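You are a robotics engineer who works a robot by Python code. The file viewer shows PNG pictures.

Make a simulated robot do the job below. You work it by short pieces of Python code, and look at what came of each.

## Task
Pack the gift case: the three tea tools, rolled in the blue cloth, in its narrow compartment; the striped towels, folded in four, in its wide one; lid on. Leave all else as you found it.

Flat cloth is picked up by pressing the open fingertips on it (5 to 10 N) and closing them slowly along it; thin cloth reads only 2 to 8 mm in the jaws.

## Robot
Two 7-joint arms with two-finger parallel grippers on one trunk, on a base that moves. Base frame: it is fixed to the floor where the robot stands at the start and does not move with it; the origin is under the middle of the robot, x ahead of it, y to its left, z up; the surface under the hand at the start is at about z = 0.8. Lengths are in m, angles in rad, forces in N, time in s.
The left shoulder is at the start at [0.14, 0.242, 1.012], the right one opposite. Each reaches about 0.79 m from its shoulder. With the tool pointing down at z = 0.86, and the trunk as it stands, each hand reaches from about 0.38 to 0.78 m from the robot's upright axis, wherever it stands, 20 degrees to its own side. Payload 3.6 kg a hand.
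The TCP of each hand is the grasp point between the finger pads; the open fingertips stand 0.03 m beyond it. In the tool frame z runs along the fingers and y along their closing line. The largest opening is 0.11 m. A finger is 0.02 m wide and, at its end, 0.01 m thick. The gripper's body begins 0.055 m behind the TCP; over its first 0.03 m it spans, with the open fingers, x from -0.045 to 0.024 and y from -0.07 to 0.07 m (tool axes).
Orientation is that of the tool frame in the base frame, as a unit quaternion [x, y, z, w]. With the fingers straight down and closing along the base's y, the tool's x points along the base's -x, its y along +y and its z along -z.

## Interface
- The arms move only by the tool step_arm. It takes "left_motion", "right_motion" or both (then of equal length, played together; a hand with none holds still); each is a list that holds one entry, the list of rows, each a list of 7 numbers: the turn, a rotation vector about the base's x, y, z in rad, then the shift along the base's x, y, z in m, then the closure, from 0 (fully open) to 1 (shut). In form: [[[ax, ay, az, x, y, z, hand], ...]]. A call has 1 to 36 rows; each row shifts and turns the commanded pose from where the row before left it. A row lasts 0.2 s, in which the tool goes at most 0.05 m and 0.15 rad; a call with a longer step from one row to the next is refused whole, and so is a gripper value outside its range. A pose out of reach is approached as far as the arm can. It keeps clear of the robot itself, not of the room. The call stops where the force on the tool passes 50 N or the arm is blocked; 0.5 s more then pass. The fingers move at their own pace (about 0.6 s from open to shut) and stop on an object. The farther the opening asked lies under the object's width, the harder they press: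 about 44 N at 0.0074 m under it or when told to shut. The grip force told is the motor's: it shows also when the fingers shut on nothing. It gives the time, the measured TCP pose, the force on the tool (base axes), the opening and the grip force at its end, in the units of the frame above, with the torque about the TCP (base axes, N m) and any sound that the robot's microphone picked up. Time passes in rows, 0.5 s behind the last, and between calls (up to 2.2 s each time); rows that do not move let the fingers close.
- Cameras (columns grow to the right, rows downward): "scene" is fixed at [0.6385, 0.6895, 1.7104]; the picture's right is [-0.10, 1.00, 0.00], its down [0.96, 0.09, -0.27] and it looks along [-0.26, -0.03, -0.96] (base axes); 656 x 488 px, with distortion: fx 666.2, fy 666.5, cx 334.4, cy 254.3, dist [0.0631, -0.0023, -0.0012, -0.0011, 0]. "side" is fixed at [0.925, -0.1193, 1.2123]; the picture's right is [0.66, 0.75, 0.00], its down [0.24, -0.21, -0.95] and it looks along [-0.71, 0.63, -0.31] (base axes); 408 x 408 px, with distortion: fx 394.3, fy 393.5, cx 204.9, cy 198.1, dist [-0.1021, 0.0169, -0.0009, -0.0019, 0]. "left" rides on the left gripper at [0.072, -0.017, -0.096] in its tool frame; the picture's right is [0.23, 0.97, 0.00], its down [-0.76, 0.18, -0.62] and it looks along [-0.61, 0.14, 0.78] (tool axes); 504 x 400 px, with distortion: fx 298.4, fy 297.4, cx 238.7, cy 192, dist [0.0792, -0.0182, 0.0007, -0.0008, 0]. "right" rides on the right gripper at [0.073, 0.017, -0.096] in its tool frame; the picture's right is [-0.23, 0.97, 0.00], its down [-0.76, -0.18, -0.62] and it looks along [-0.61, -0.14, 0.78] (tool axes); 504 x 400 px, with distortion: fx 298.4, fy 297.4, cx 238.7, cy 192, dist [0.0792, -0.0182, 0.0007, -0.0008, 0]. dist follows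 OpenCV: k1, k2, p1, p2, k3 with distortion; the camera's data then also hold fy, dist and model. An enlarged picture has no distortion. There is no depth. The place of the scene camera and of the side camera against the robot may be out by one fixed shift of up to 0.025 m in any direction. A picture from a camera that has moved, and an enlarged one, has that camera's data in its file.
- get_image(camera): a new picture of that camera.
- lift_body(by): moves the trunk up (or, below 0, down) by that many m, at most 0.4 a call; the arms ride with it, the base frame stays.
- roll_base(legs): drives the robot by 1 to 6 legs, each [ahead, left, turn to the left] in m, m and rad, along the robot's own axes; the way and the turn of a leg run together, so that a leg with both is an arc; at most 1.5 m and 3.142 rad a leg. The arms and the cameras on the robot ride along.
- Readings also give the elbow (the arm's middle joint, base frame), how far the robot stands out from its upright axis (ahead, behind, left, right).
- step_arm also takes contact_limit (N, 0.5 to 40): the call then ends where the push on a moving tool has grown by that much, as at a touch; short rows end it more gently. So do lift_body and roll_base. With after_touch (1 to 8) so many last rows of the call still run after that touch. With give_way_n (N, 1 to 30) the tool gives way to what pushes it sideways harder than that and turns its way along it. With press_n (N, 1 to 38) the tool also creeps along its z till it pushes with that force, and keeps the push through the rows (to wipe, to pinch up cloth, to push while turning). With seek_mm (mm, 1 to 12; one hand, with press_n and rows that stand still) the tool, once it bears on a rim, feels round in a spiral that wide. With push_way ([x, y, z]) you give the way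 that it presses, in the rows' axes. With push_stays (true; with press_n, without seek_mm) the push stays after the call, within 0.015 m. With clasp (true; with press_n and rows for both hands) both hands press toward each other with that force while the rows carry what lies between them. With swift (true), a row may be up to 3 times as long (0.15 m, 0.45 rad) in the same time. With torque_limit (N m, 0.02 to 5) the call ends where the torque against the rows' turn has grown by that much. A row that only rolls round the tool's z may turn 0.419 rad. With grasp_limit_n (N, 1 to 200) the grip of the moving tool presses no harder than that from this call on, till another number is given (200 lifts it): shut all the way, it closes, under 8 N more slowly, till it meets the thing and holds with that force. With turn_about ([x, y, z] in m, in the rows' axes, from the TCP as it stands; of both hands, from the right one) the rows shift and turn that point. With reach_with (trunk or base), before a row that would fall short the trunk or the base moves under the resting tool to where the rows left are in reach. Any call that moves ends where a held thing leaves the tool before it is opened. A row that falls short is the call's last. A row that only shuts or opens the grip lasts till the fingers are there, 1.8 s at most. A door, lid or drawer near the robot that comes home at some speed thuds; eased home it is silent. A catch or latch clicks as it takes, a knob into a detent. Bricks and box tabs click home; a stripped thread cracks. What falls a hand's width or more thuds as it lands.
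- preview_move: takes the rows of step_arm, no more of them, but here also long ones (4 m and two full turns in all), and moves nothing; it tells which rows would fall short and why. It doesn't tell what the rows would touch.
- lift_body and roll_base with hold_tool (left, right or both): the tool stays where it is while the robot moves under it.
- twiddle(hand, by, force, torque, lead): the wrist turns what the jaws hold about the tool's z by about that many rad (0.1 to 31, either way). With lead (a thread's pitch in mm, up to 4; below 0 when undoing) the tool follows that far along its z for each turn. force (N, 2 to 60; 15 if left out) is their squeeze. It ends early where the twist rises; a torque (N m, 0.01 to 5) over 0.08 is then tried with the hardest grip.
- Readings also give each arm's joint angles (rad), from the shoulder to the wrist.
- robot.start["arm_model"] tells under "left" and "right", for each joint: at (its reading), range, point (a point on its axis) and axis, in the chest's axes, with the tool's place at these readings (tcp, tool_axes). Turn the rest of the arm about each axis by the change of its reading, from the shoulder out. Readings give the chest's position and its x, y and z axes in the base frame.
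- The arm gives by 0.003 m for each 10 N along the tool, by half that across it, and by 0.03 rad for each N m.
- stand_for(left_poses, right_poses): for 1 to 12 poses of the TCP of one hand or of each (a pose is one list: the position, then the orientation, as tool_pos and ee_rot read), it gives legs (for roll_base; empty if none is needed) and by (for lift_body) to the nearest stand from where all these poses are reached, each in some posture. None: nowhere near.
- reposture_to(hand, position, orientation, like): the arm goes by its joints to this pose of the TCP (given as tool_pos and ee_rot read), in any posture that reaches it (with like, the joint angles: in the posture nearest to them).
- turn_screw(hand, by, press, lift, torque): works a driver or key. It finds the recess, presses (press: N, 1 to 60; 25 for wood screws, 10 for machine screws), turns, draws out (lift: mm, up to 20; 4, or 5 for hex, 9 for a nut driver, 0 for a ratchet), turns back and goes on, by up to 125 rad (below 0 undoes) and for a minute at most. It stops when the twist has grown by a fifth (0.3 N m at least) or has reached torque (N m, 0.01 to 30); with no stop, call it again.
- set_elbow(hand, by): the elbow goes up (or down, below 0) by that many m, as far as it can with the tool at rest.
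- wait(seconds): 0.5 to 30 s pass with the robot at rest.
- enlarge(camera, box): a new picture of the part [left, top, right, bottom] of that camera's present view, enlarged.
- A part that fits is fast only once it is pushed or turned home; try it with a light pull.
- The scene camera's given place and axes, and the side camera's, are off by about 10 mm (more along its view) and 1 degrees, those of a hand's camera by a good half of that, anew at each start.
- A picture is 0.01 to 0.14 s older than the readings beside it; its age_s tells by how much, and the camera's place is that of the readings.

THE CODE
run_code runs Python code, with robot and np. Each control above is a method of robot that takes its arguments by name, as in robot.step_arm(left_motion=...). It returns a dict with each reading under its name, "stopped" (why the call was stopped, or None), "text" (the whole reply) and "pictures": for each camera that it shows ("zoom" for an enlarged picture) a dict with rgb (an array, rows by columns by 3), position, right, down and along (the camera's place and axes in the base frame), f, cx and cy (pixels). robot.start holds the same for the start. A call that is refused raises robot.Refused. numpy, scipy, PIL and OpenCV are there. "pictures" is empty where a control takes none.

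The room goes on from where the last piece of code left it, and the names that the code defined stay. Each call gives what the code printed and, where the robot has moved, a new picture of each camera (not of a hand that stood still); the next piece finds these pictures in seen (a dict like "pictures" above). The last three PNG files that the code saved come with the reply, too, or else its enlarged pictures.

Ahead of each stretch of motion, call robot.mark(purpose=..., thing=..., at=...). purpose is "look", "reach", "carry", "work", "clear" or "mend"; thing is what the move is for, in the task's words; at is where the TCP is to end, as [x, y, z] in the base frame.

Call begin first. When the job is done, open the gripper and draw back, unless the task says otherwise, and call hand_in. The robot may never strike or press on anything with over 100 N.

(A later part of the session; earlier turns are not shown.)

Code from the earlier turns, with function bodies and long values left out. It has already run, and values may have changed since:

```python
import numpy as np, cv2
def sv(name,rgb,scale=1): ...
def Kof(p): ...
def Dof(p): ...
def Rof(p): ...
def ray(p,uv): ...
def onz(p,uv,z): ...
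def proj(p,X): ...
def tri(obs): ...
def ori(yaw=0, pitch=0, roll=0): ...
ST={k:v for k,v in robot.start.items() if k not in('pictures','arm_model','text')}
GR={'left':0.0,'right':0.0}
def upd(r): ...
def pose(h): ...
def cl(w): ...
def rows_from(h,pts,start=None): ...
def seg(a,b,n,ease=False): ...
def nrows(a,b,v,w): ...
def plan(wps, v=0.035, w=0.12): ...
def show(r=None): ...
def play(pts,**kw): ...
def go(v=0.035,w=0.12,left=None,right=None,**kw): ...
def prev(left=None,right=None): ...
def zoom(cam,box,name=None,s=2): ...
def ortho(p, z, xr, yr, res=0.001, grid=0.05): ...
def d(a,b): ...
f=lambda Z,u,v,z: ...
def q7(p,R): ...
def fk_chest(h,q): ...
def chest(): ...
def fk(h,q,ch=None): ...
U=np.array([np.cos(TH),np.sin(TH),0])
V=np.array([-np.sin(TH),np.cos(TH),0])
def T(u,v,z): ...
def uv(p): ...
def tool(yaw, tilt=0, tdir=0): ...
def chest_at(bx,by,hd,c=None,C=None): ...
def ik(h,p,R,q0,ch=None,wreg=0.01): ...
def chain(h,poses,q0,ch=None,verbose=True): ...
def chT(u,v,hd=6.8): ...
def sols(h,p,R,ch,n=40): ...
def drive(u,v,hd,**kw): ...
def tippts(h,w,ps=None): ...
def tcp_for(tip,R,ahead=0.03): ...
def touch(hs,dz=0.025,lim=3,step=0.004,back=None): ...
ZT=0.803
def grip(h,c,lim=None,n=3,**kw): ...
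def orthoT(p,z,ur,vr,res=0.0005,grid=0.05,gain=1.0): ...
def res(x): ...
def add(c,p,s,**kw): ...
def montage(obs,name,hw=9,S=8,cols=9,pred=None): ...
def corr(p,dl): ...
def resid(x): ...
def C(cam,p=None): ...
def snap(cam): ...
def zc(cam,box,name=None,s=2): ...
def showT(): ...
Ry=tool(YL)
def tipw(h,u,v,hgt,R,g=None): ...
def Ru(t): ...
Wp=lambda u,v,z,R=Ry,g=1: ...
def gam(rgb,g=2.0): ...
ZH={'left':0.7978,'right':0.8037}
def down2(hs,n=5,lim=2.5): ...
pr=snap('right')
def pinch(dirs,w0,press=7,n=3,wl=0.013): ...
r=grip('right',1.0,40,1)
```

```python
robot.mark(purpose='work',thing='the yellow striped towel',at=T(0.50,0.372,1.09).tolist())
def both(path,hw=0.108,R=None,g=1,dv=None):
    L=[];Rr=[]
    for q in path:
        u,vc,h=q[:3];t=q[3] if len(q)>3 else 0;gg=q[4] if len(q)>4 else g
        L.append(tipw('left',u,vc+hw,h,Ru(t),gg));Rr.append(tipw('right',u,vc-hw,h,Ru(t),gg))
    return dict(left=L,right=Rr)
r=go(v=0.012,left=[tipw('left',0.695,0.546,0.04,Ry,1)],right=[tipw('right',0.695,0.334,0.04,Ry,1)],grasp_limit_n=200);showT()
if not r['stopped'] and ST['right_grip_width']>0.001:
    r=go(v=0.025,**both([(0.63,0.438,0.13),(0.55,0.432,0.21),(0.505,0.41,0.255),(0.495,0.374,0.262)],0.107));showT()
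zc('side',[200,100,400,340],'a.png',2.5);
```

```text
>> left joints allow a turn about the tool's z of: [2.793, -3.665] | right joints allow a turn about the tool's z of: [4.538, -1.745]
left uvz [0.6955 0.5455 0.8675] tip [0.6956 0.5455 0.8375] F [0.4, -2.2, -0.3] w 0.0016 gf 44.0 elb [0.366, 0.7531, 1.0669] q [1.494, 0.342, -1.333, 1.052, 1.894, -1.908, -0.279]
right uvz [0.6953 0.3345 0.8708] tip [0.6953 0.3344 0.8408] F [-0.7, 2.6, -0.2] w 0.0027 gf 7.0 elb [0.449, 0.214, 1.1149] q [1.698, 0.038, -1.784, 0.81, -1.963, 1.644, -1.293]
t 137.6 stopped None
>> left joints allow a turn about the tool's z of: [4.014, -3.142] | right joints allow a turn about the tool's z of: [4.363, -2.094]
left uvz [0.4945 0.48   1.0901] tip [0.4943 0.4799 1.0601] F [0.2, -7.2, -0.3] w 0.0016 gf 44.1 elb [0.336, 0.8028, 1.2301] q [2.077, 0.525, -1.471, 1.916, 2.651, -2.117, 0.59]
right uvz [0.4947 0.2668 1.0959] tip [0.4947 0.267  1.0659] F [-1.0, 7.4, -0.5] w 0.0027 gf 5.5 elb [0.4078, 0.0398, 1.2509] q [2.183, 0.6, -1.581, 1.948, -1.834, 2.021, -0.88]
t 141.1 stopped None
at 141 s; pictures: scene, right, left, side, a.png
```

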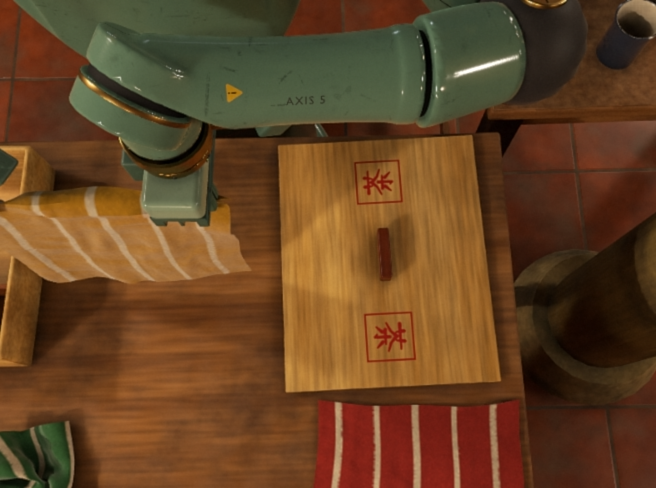

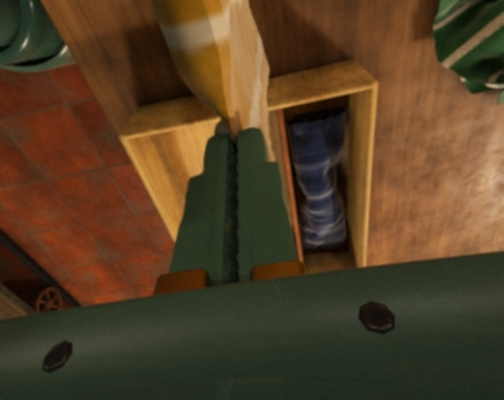

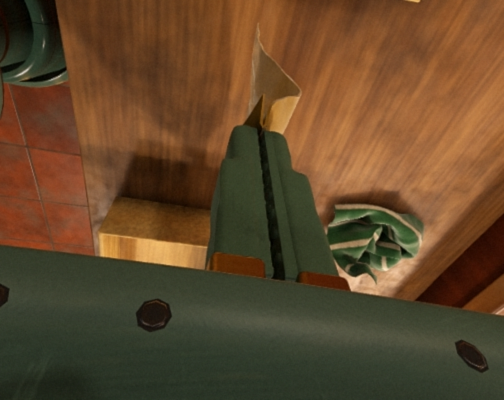

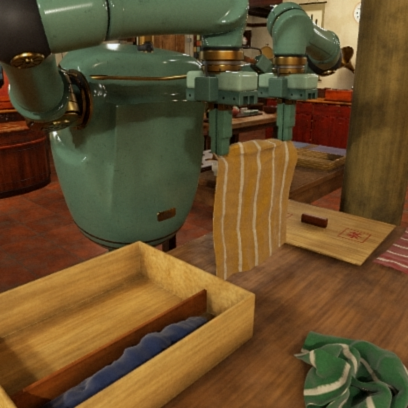

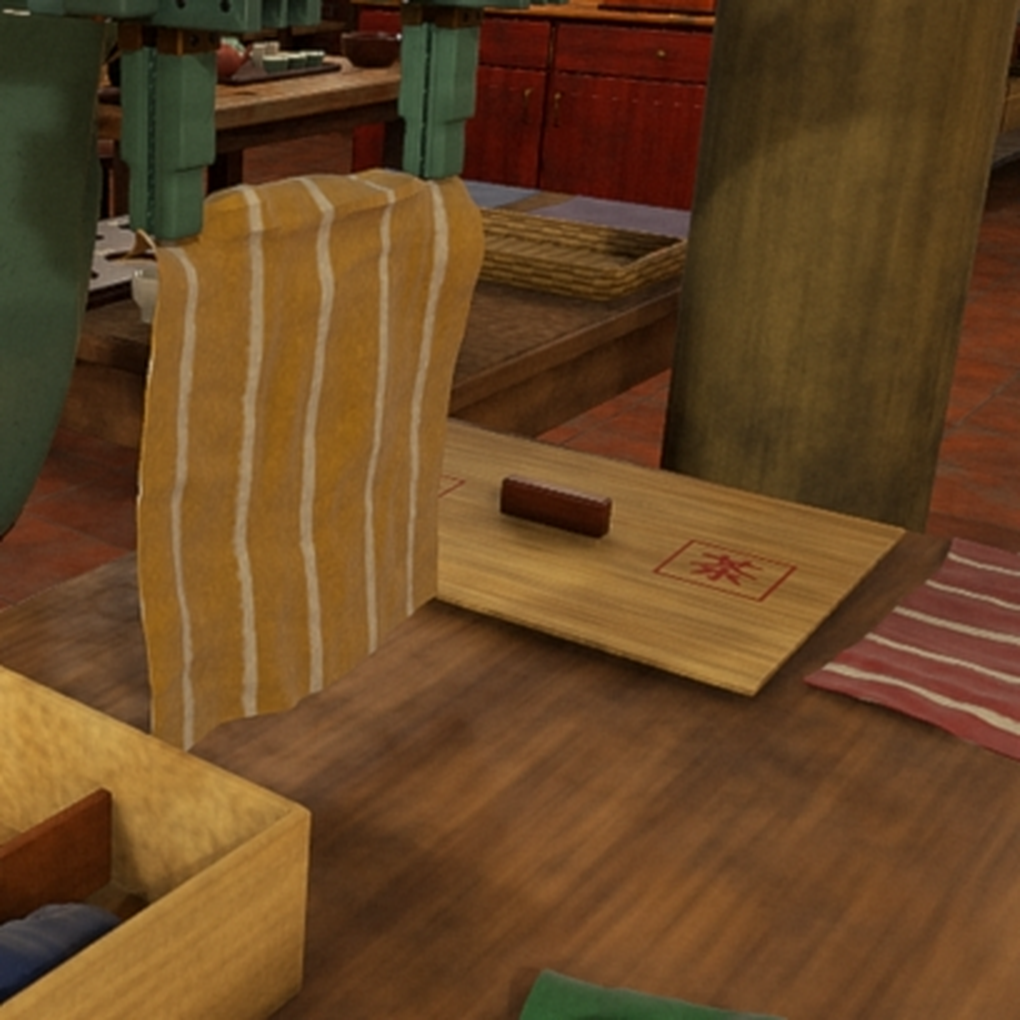

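```python
print([uv(x) if i==0 else x for i,x in enumerate(tri([(snap('scene'),(250.5,270)),(snap('side'),(285.5,243))]))])
robot.mark(purpose='work',thing='the yellow striped towel',at=T(0.65,0.372,0.93).tolist())
r=go(v=0.02,**both([(0.497,0.373,0.246),(0.525,0.373,0.224),(0.652,0.373,0.098)],0.1045));showT()
z=zc('scene',[40,200,290,390]);sv('a.png',orthoT(z,ZT+.002,(0.42,0.72),(0.18,0.56),0.0004,0.02))
zc('side',[190,170,390,340],'b.png',2.5);
```

```text
[array([0.5028, 0.4957, 0.8293]), array([0.0001, 0.0001])]
>> left joints allow a turn about the tool's z of: [3.316, -3.491] | right joints allow a turn about the tool's z of: [4.538, -1.745]
left uvz [0.653  0.4791 0.9257] tip [0.653  0.4795 0.8957] F [0.2, -1.8, -0.3] w 0.0016 gf 43.6 elb [0.377, 0.7451, 1.102] q [1.627, 0.314, -1.421, 1.286, 2.079, -2.016, 0.056]
right uvz [0.6528 0.2677 0.9311] tip [0.6527 0.2677 0.9011] F [-0.3, 2.4, -0.2] w 0.0027 gf 5.9 elb [0.4501, 0.1091, 1.1591] q [1.848, 0.377, -1.768, 1.326, -1.974, 1.719, -1.162]
t 145.7 stopped None
at 146 s; pictures: scene, right, left, side, a.png, b.png
```

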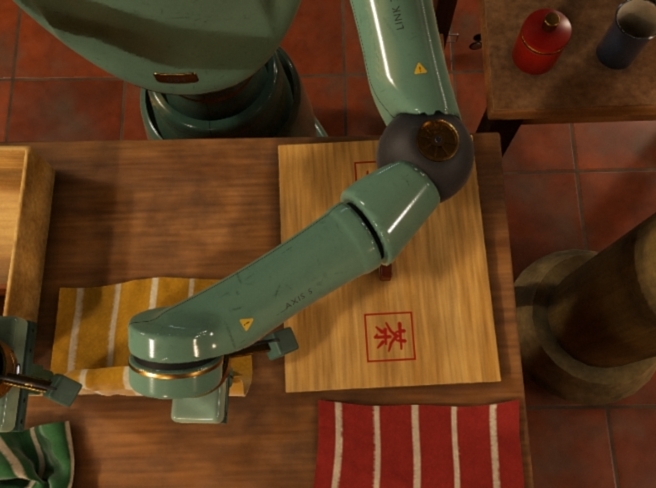

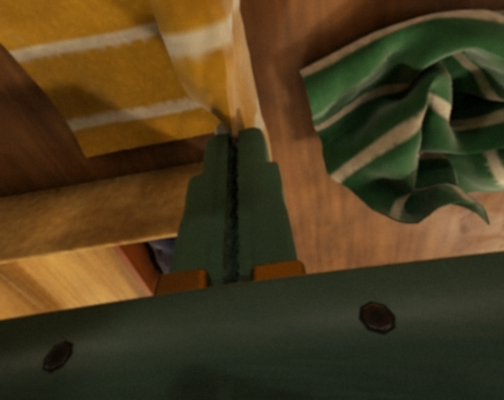

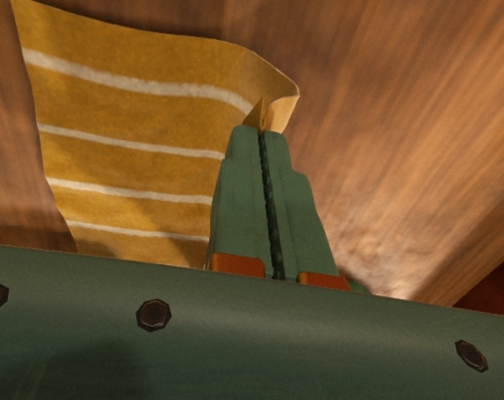

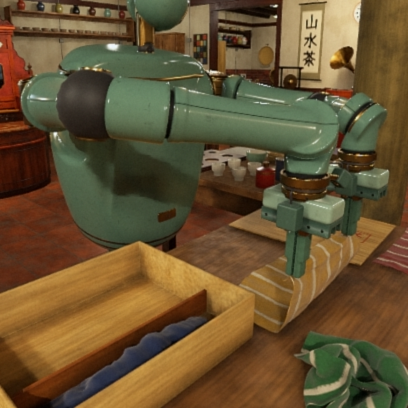

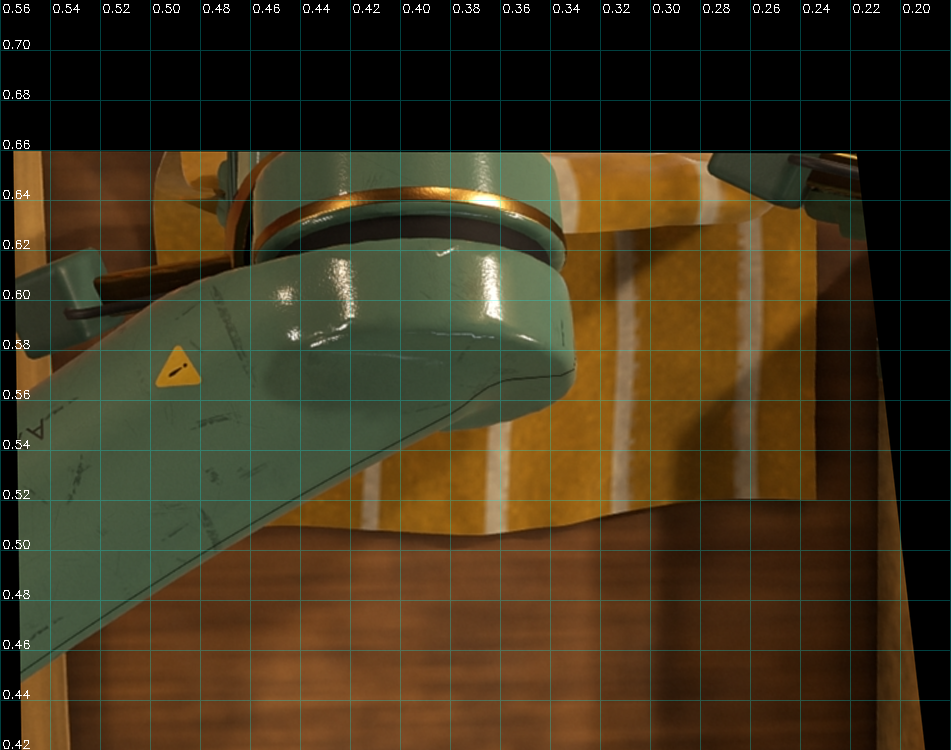

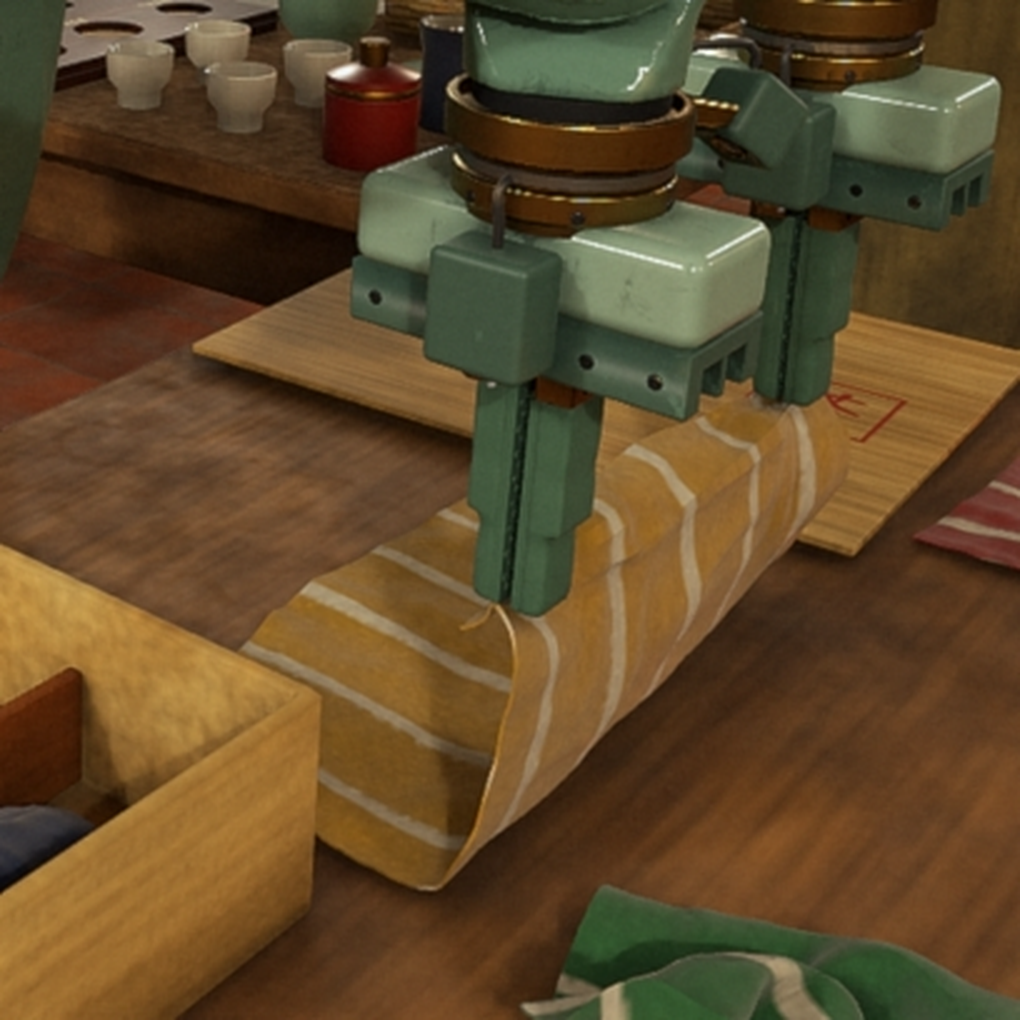

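```python
print(uv(onz(snap('left'),[(14,2),(24,58),(37,128)],ZH['left']+0.002)),uv(onz(snap('right'),[(87,156),(68,120)],ZH['right']+0.002)))
def both2(path,vl,vr,dl=0,dr=0):
    return dict(left=[tipw('left',u+dl,vl,h,Ry,g) for u,h,g in path],right=[tipw('right',u+dr,vr,h,Ry,g) for u,h,g in path])
robot.mark(purpose='work',thing='the yellow striped towel',at=T(0.545,0.369,0.836).tolist())
r=go(v=0.016,**both2([(0.62,0.086,1),(0.583,0.06,1),(0.555,0.03,1),(0.546,0.012,1),(0.545,0.0045,1)],0.4735,0.2645,-0.004,0.004));showT()
r=go(v=0.004,**both2([(0.5385,0.004,cl(0.016)),(0.531,0.004,cl(0.031)),(0.529,0.004,cl(0.035))],0.4735,0.2645,-0.004,0.004));showT()
robot.mark(purpose='clear',thing='the yellow striped towel',at=T(0.53,0.369,0.89).tolist())
r=go(v=0.02,**both2([(0.529,0.05,None)],0.4735,0.2645,-0.004,0.004));showT()
zc('side',[190,200,350,340],'b.png',2.5);
sv('a.png',np.hstack([orthoT(snap('left'),ZH['left']+.004,(0.46,0.7),(0.34,0.54),0.0004,0.02),orthoT(snap('right'),ZH['right']+.004,(0.46,0.7),(0.2,0.36),0.0004,0.02)]))
```

```text
[[0.5104 0.4867 0.7998]
 [0.5093 0.4551 0.7998]
 [0.5082 0.4035 0.7998]] [[0.5177 0.2345 0.8057]
 [0.521  0.2663 0.8057]]
>> left joints allow a turn about the tool's z of: [3.316, -2.793] | right joints allow a turn about the tool's z of: [4.189, -2.443]
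left uvz [0.5405 0.4737 0.8323] tip [0.5407 0.4736 0.8023] F [0.0, -1.0, -0.2] w 0.0016 gf 44.0 elb [0.3399, 0.7881, 1.0461] q [1.4, 0.469, -1.517, 1.752, 1.813, -1.836, 0.291]
right uvz [0.5488 0.2644 0.8385] tip [0.5489 0.2644 0.8085] F [-0.5, 1.1, 0.1] w 0.0027 gf 5.8 elb [0.4341, 0.0611, 1.1119] q [1.66, 0.531, -1.824, 1.772, -2.173, 1.538, -0.75]
t 148.9 stopped None
>> left joints allow a turn about the tool's z of: [3.491, -2.793] | right joints allow a turn about the tool's z of: [4.189, -2.443]
left uvz [0.5256 0.4743 0.8316] tip [0.5256 0.4742 0.8016] F [0.0, 0.2, -0.3] w 0.0343 gf 0.0 elb [0.337, 0.792, 1.0461] q [1.398, 0.487, -1.531, 1.808, 1.815, -1.836, 0.333]
right uvz [0.5334 0.265  0.8378] tip [0.5333 0.2648 0.8078] F [0.2, 0.0, -0.1] w 0.0347 gf 0.0 elb [0.4331, 0.0582, 1.112] q [1.66, 0.541, -1.833, 1.826, -2.189, 1.55, -0.71]
t 150.4 stopped None
>> left joints allow a turn about the tool's z of: [3.84, -2.793] | right joints allow a turn about the tool's z of: [4.189, -2.443]
left uvz [0.5248 0.4731 0.8781] tip [0.5248 0.4731 0.8481] F [-0.2, 0.0, -0.3] w 0.0343 gf 0.0 elb [0.3449, 0.795, 1.0779] q [1.513, 0.492, -1.531, 1.861, 1.955, -1.897, 0.403]
right uvz [0.5326 0.2645 0.8834] tip [0.5327 0.2645 0.8534] F [0.0, -0.1, -0.3] w 0.0347 gf 0.0 elb [0.4318, 0.0499, 1.1367] q [1.747, 0.571, -1.794, 1.887, -2.136, 1.618, -0.721]
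t 151.6 stopped None
at 152 s; pictures: scene, right, left, side, b.png, a.png
```

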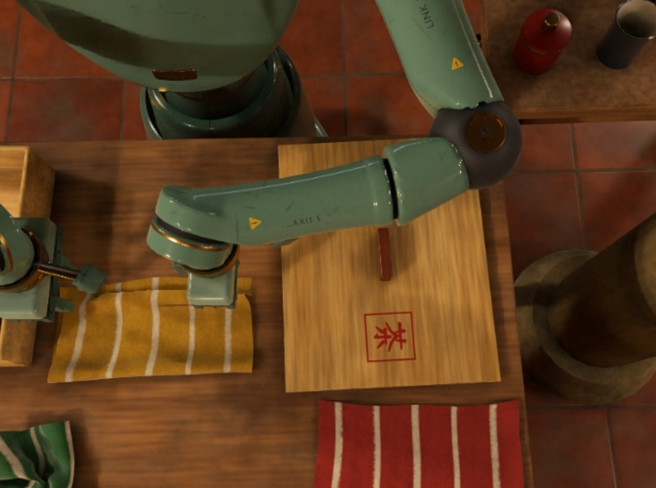

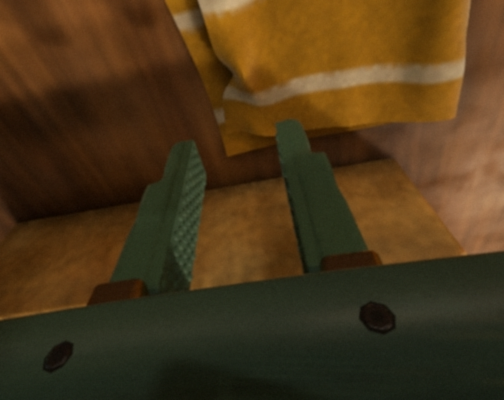

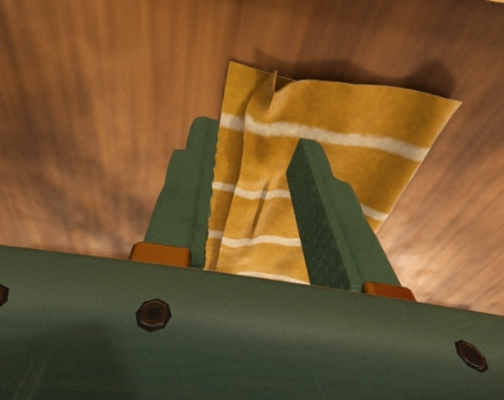

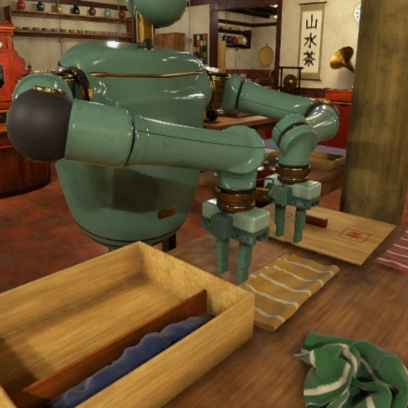

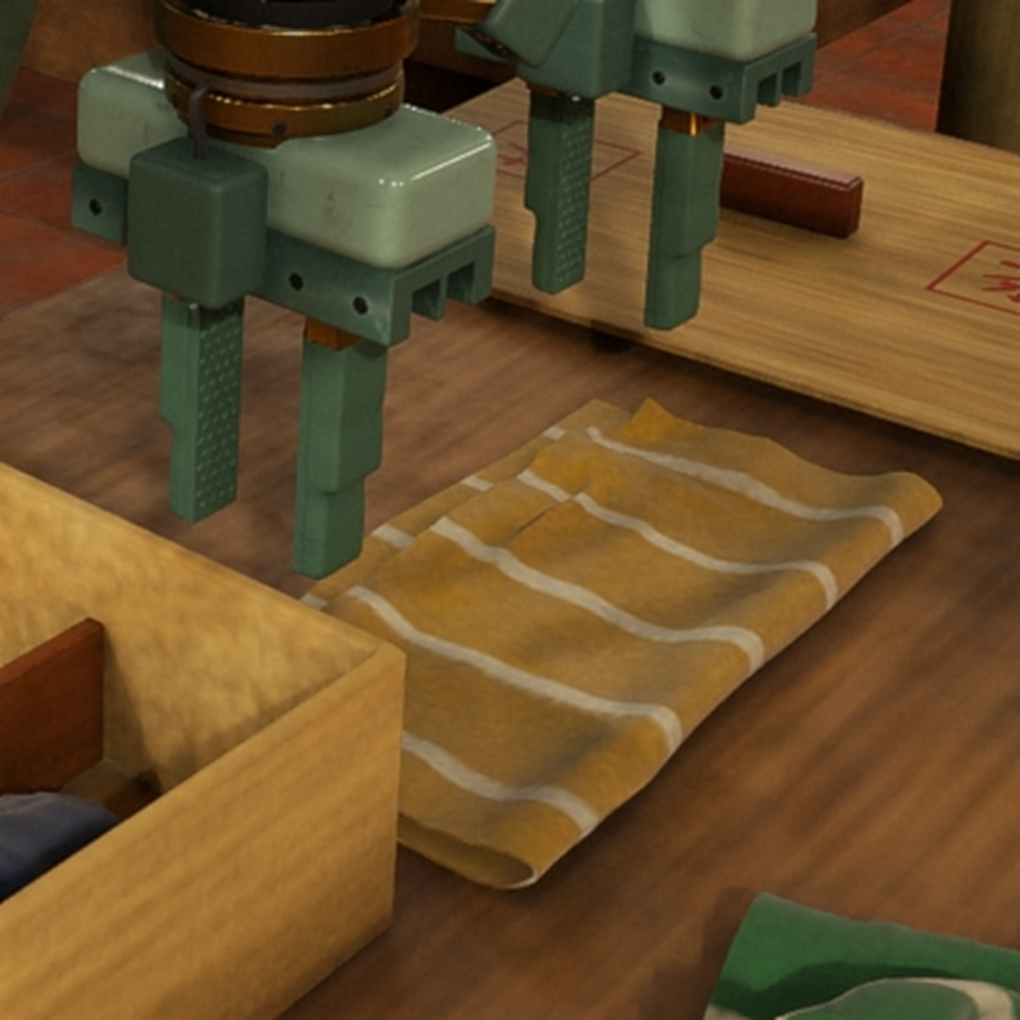

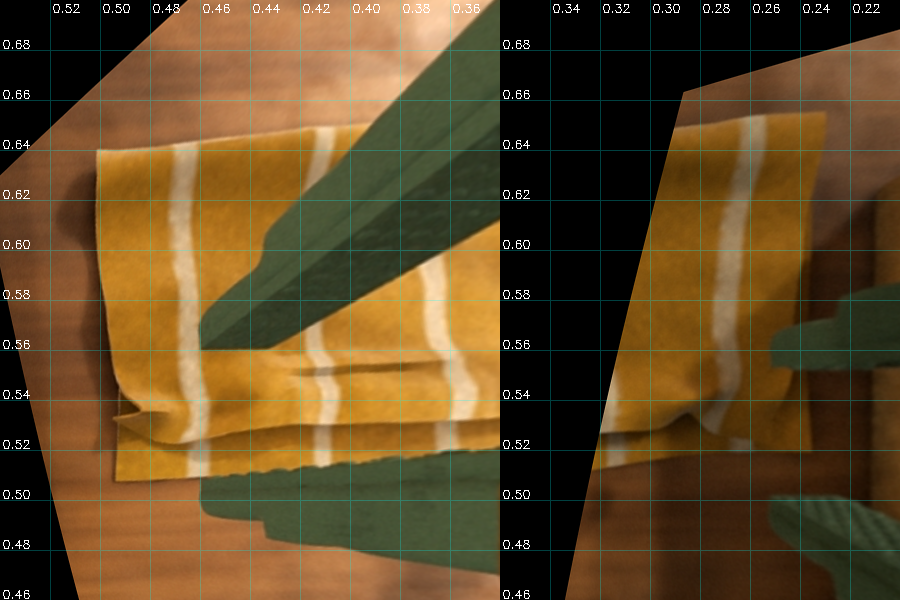

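```python
YF=-173.2;Rf=tool(YF)
robot.mark(purpose='reach',thing='the yellow striped towel',at=T(0.581,0.367,0.837).tolist())
go(v=0.03,w=0.14,left=[tipw('left',0.545,0.57,0.10,Ry,cl(0.03)),tipw('left',0.56,0.68,0.13,Ry,cl(0.03))],right=[tipw('right',0.555,0.31,0.075,tool(-128),cl(0.04)),tipw('right',0.581,0.367,0.04,Rf,cl(0.042))])
showT()
sv('a.png',orthoT(snap('right'),ZH['right']+.004,(0.46,0.7),(0.2,0.54),0.0004,0.02))
```

```text
>> left joints allow a turn about the tool's z of: [3.491, -3.491] | right joints allow a turn about the tool's z of: [2.618, -3.84]
left uvz [0.5596 0.6795 0.9575] tip [0.5596 0.6795 0.9275] F [-0.1, 0.1, -0.1] w 0.0316 gf 0.1 elb [0.24, 0.9101, 1.127] q [1.627, 1.009, -1.4, 1.862, 2.196, -2.021, -0.061]
right uvz [0.5814 0.3661 0.8737] tip [0.5816 0.3663 0.8437] F [-0.1, 0.2, -0.1] w 0.0406 gf 0.1 elb [0.4469, 0.1559, 1.0899] q [1.576, 0.225, -1.588, 1.47, -2.304, 1.799, 0.688]
t 154.5 stopped None
at 154 s; pictures: scene, right, left, side, a.png
```

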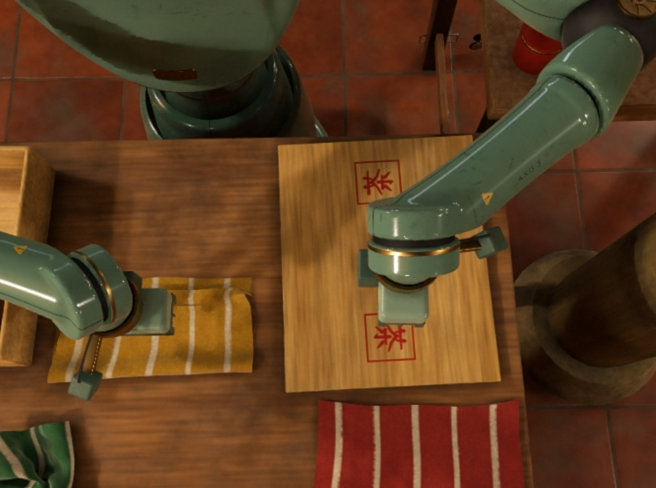

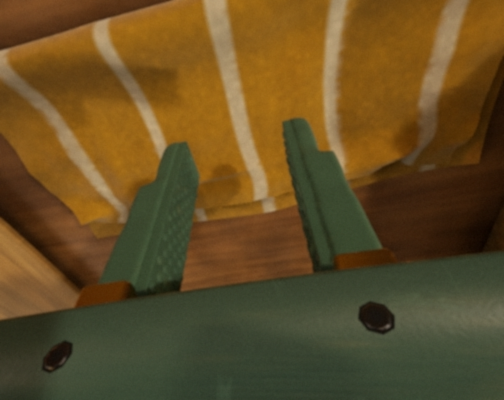

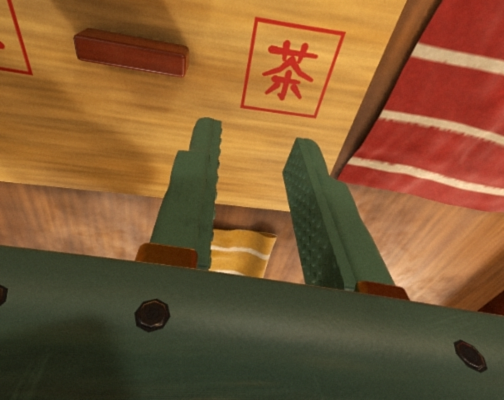

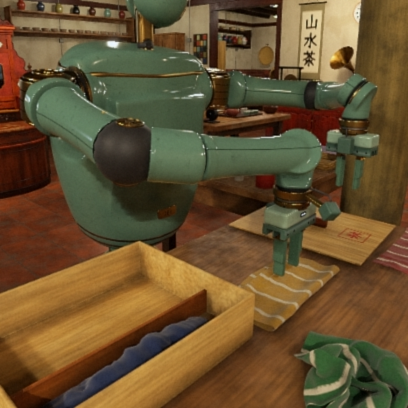

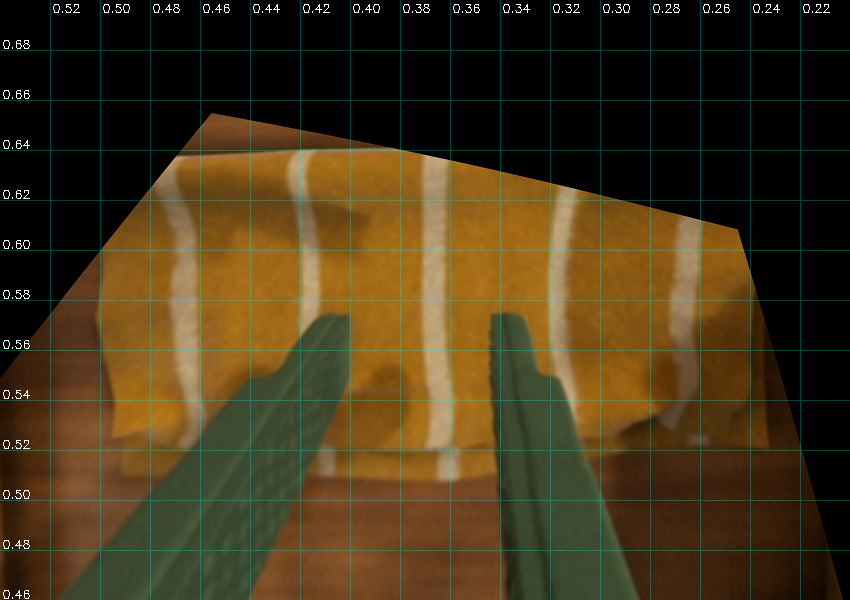

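```python
Rf2=tool(YF+2)
go(v=0.015,right=[tipw('right',0.578,0.366,0.008,Rf2,cl(0.042))])
down2(['right'],6);showT()
robot.mark(purpose='work',thing='the yellow striped towel',at=T(0.578,0.366,0.99).tolist())
pinch({'right':None},0.041,press=8,n=4,wl=0.016);showT()
zc('right',[110,30,380,270],'a.png',2)
r=go(v=0.012,right=[tipw('right',0.578,0.366,0.05,Rf2,1)]);showT()
zc('side',[190,200,350,340],'b.png',2.5);
```

```text
>> right joints allow a turn about the tool's z of: [2.618, -3.84]
touch
left uvz [0.5591 0.6798 0.9581] tip [0.5592 0.6797 0.9281] F [-0.2, 0.0, -0.4] w 0.0316 gf 0.0 elb [0.24, 0.9101, 1.127] q [1.628, 1.011, -1.4, 1.864, 2.197, -2.023, -0.058]
right uvz [0.5775 0.3669 0.8356] tip [0.5776 0.3668 0.8056] F [0.4, 0.4, 0.2] w 0.0406 gf 0.0 elb [0.442, 0.16, 1.0659] q [1.497, 0.211, -1.6, 1.435, -2.354, 1.756, 0.661]
t 157.1 stopped stopped in row 5 (right hand): the force on the tool changed by as much as was asked; the commanded pose now lies on the row's line, as far along as the tool got
pinch {'right': (0.002, 44.1, 7.2)} None
left uvz [0.5587 0.6799 0.9583] tip [0.5589 0.6799 0.9283] F [-0.2, 0.1, -0.6] w 0.0316 gf 0.0 elb [0.24, 0.9101, 1.127] q [1.628, 1.011, -1.4, 1.864, 2.197, -2.023, -0.058]
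right uvz [0.5779 0.3675 0.8348] tip [0.578  0.3675 0.8048] F [-1.1, 1.0, 7.2] w 0.002 gf 44.1 elb [0.4419, 0.1589, 1.065] q [1.496, 0.211, -1.599, 1.433, -2.354, 1.749, 0.661]
t 160.0 stopped None
>> right joints allow a turn about the tool's z of: [2.618, -3.84]
left uvz [0.5592 0.68   0.9581] tip [0.5593 0.6799 0.9281] F [-0.1, 0.2, -0.5] w 0.0316 gf 0.1 elb [0.24, 0.9101, 1.127] q [1.628, 1.011, -1.4, 1.864, 2.197, -2.023, -0.058]
right uvz [0.5782 0.3651 0.8805] tip [0.578  0.3651 0.8505] F [0.2, 0.0, -0.5] w 0.002 gf 43.8 elb [0.448, 0.155, 1.0929] q [1.587, 0.229, -1.58, 1.482, -2.302, 1.831, 0.642]
t 161.4 stopped None
at 161 s; pictures: scene, right, side, a.png, b.png
```

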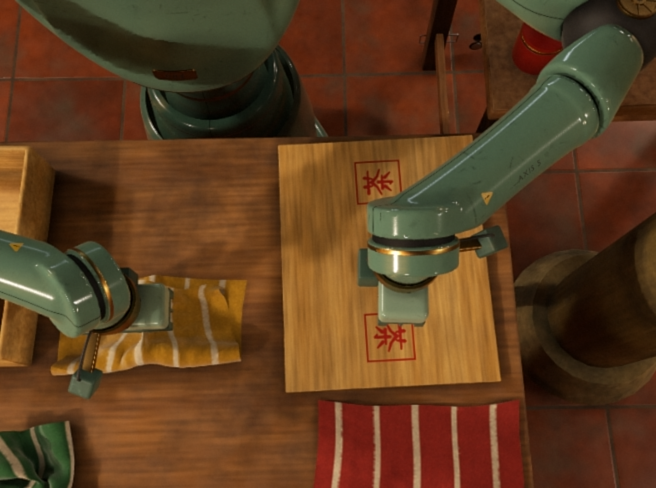

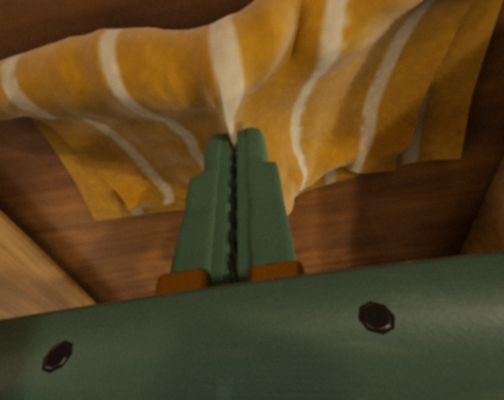

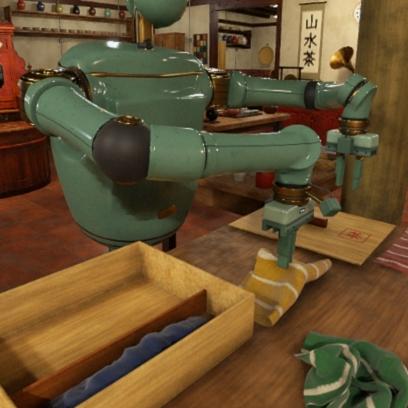

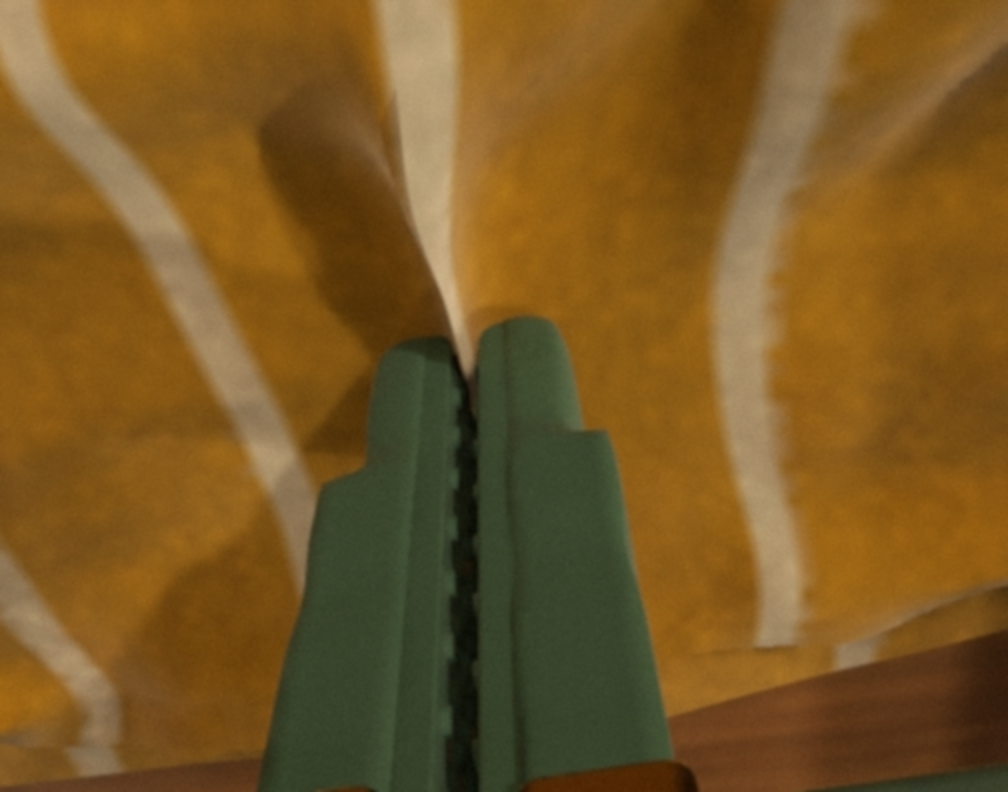

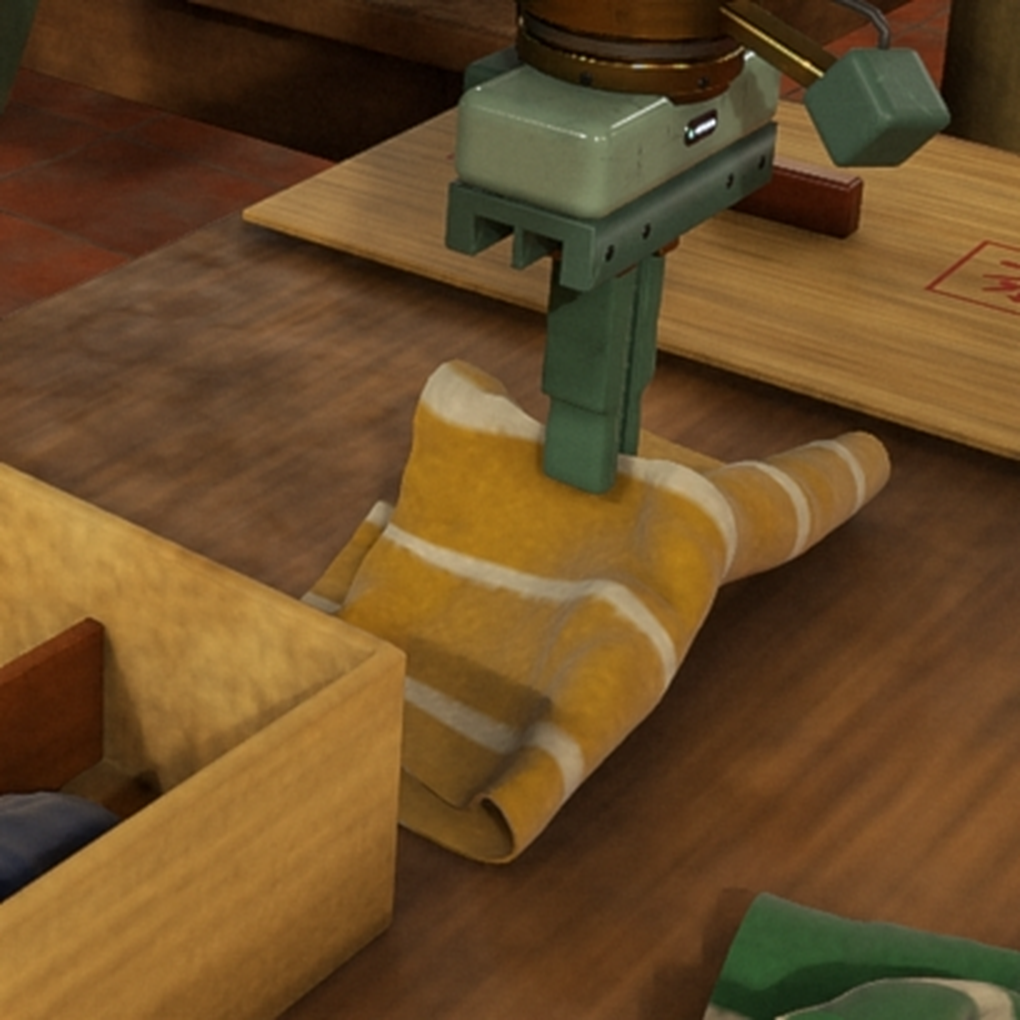

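```python
robot.mark(purpose='mend',thing='the yellow striped towel',at=T(0.578,0.366,0.836).tolist())
r=go(v=0.012,right=[tipw('right',0.578,0.366,0.006,Rf2,1),tipw('right',0.578,0.366,0.002,Rf2,1)])
rows=[[0,0,0,0,0,0,1.0]]*2+[[0,0,0,0,0,0,cl(w)] for w in(0.014,0.024,0.034,0.044,0.054,0.062,0.062)]
r=upd(robot.step_arm(right_motion=[rows],press_n=2.5));GR['right']=cl(0.062);showT()
robot.mark(purpose='reach',thing='the yellow striped towel',at=T(0.578,0.48,0.836).tolist())
r=go(v=0.025,right=[tipw('right',0.578,0.372,0.035,Rf2,None),tipw('right',0.578,0.465,0.06,Rf2,cl(0.045))]);showT()
zc('side',[190,200,350,340],'b.png',2.5);
sv('a.png',np.hstack([orthoT(snap('right'),ZH['right']+.004,(0.46,0.7),(0.3,0.58),0.0004,0.02),orthoT(snap('scene'),ZT+.004,(0.46,0.7),(0.2,0.54),0.0004,0.02)]))
```

```text
>> right joints allow a turn about the tool's z of: [2.618, -3.84]
left uvz [0.559  0.6797 0.9582] tip [0.5591 0.6796 0.9282] F [-0.1, 0.1, -0.5] w 0.0316 gf 0.1 elb [0.24, 0.9101, 1.127] q [1.628, 1.011, -1.4, 1.864, 2.197, -2.023, -0.058]
right uvz [0.578  0.3655 0.8351] tip [0.578  0.3655 0.8051] F [-0.8, -1.4, 4.4] w 0.062 gf 0.1 elb [0.4418, 0.159, 1.0668] q [1.501, 0.215, -1.606, 1.435, -2.344, 1.745, 0.672]
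t 164.9 stopped None
>> right joints allow a turn about the tool's z of: [2.618, -3.665]
left uvz [0.5593 0.6798 0.9581] tip [0.5594 0.6797 0.9281] F [-0.3, 0.2, -0.5] w 0.0316 gf 0.0 elb [0.24, 0.9101, 1.127] q [1.63, 1.011, -1.4, 1.864, 2.197, -2.023, -0.058]
right uvz [0.5773 0.4651 0.8929] tip [0.5772 0.4649 0.8629] F [0.3, -0.2, -0.3] w 0.0449 gf 0.2 elb [0.435, 0.2549, 1.1029] q [1.618, -0.094, -1.587, 1.162, -2.276, 1.841, 0.644]
t 166.6 stopped None
at 167 s; pictures: scene, right, side, b.png, a.png
```

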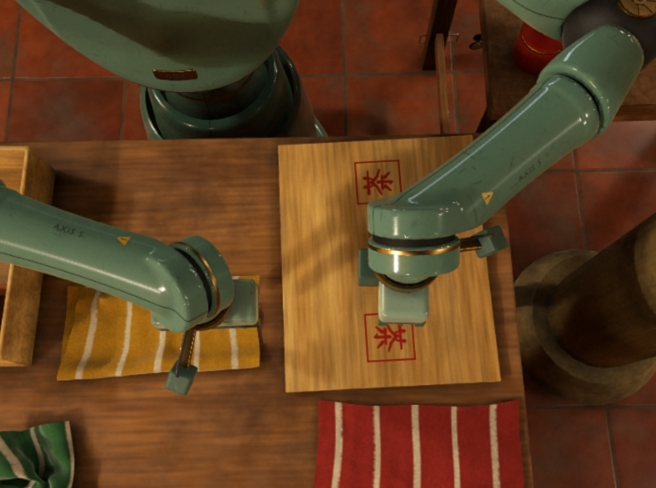

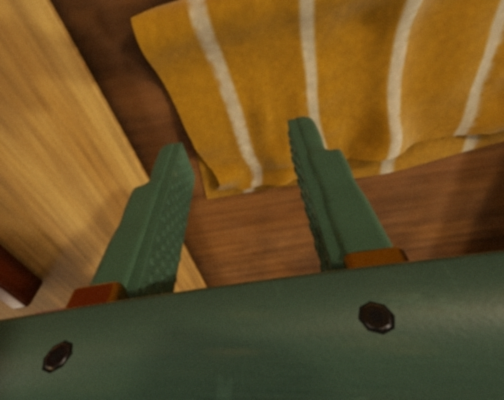

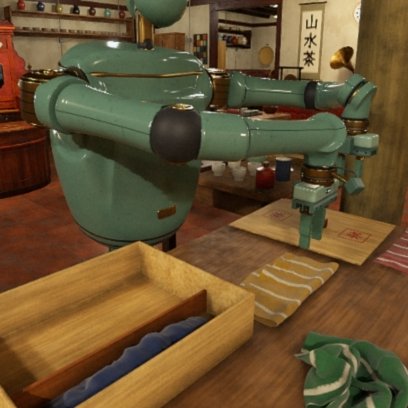

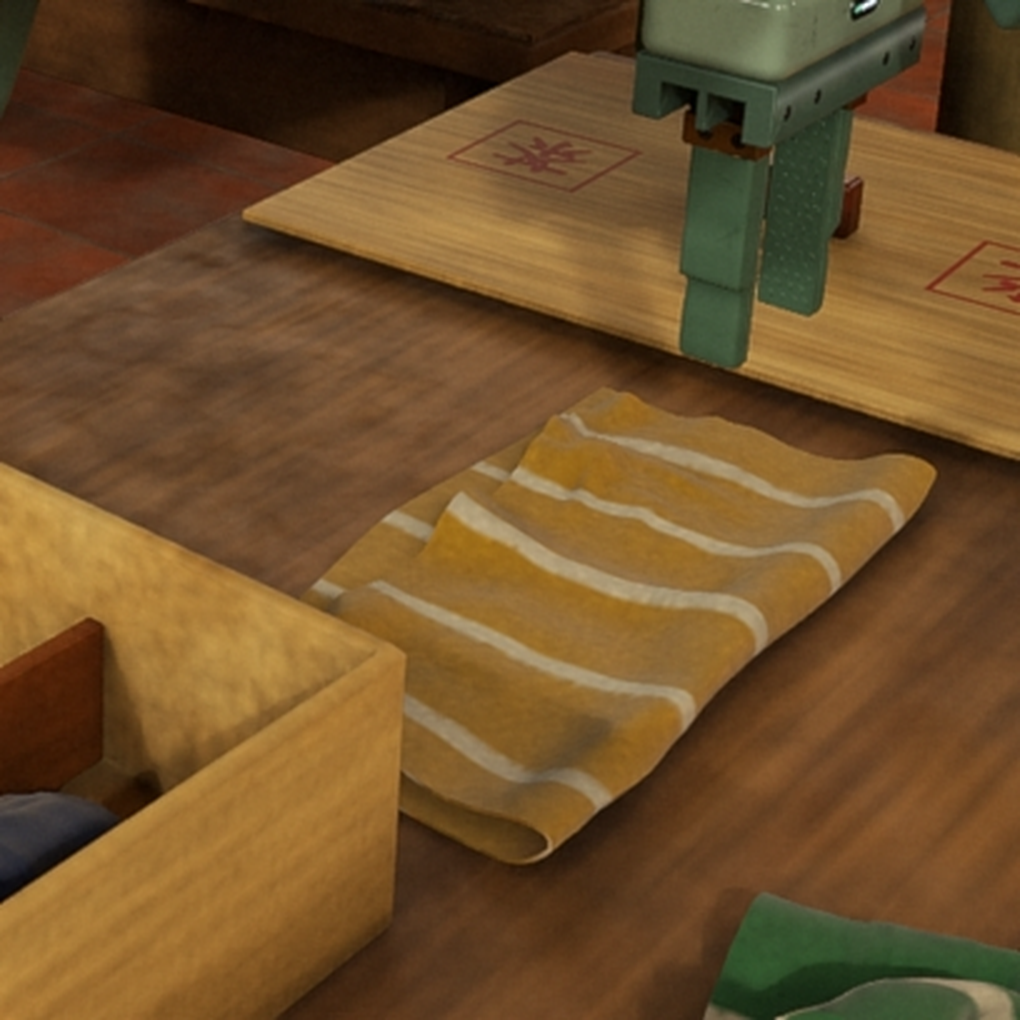

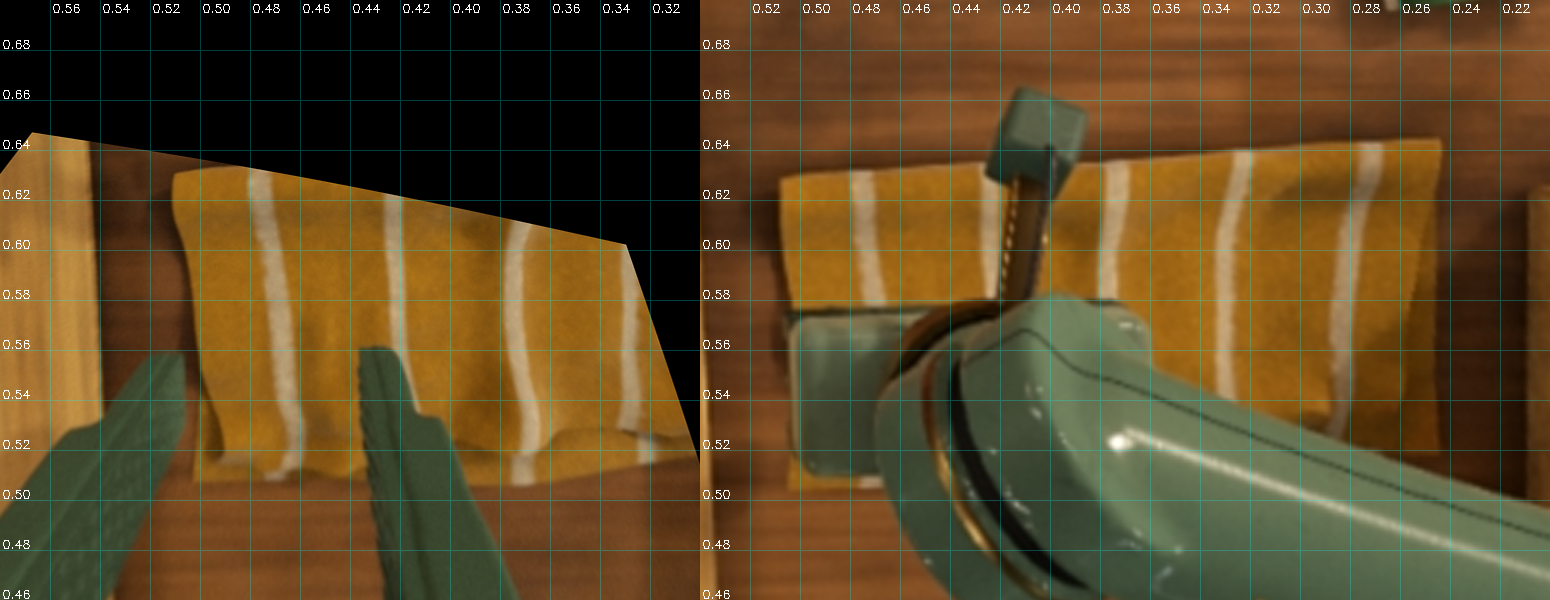

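```python
Re=tool(YF+3,3,-83.2+3)
robot.mark(purpose='reach',thing='the yellow striped towel',at=T(0.570,0.486,0.835).tolist())
go(v=0.02,right=[tipw('right',0.571,0.484,0.025,Re,cl(0.04)),tipw('right',0.570,0.4865,0.007,Re,cl(0.04))])
down2(['right'],6);showT()
zc('right',[110,30,380,270],'a.png',2)
robot.mark(purpose='work',thing='the yellow striped towel',at=T(0.570,0.47,0.835).tolist())
pinch({'right':-V},0.04,press=8,n=4,wl=0.016);showT()
zc('right',[110,30,380,270],'b.png',2)
r=go(v=0.012,right=[tipw('right',0.571,0.46,0.045,tool(YF+3),1)]);showT()
zc('side',[190,200,350,340],'c.png',2.5);
```

```text
>> right joints allow a turn about the tool's z of: [2.618, -3.665]
touch
left uvz [0.5592 0.6799 0.9581] tip [0.5593 0.6798 0.9281] F [-0.3, 0.3, -0.5] w 0.0316 gf 0.1 elb [0.24, 0.9101, 1.127] q [1.628, 1.011, -1.4, 1.864, 2.197, -2.023, -0.058]
right uvz [0.5703 0.4887 0.8342] tip [0.5706 0.4872 0.8042] F [1.0, -0.1, 1.1] w 0.039 gf 0.1 elb [0.415, 0.2911, 1.074] q [1.52, -0.22, -1.658, 0.988, -2.314, 1.758, 0.639]
t 169.5 stopped stopped in row 5 (right hand): the force on the tool changed by as much as was asked; the commanded pose now lies on the row's line, as far along as the tool got
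pinch {'right': (0.0078, 5.7, 7.8)} None
left uvz [0.5587 0.6799 0.9583] tip [0.5589 0.6799 0.9283] F [0.0, 0.1, -1.0] w 0.0316 gf 0.1 elb [0.24, 0.9101, 1.127] q [1.628, 1.011, -1.4, 1.864, 2.197, -2.023, -0.058]
right uvz [0.5697 0.4706 0.8342] tip [0.5699 0.4691 0.8042] F [-0.3, 2.2, 7.8] w 0.0078 gf 5.7 elb [0.4229, 0.2709, 1.0739] q [1.524, -0.154, -1.66, 1.073, -2.313, 1.759, 0.658]
t 171.9 stopped None
>> right joints allow a turn about the tool's z of: [2.618, -3.665]
left uvz [0.5592 0.68   0.9581] tip [0.5593 0.6799 0.9281] F [0.1, 0.2, -0.6] w 0.0316 gf 0.0 elb [0.24, 0.9101, 1.127] q [1.628, 1.011, -1.4, 1.864, 2.197, -2.023, -0.058]
right uvz [0.5722 0.4592 0.8755] tip [0.5721 0.4591 0.8455] F [0.6, -0.1, -0.1] w 0.0043 gf 41.9 elb [0.4359, 0.2461, 1.0952] q [1.593, -0.066, -1.611, 1.206, -2.272, 1.796, 0.668]
t 173.2 stopped None
at 173 s; pictures: scene, right, side, a.png, b.png, c.png
```

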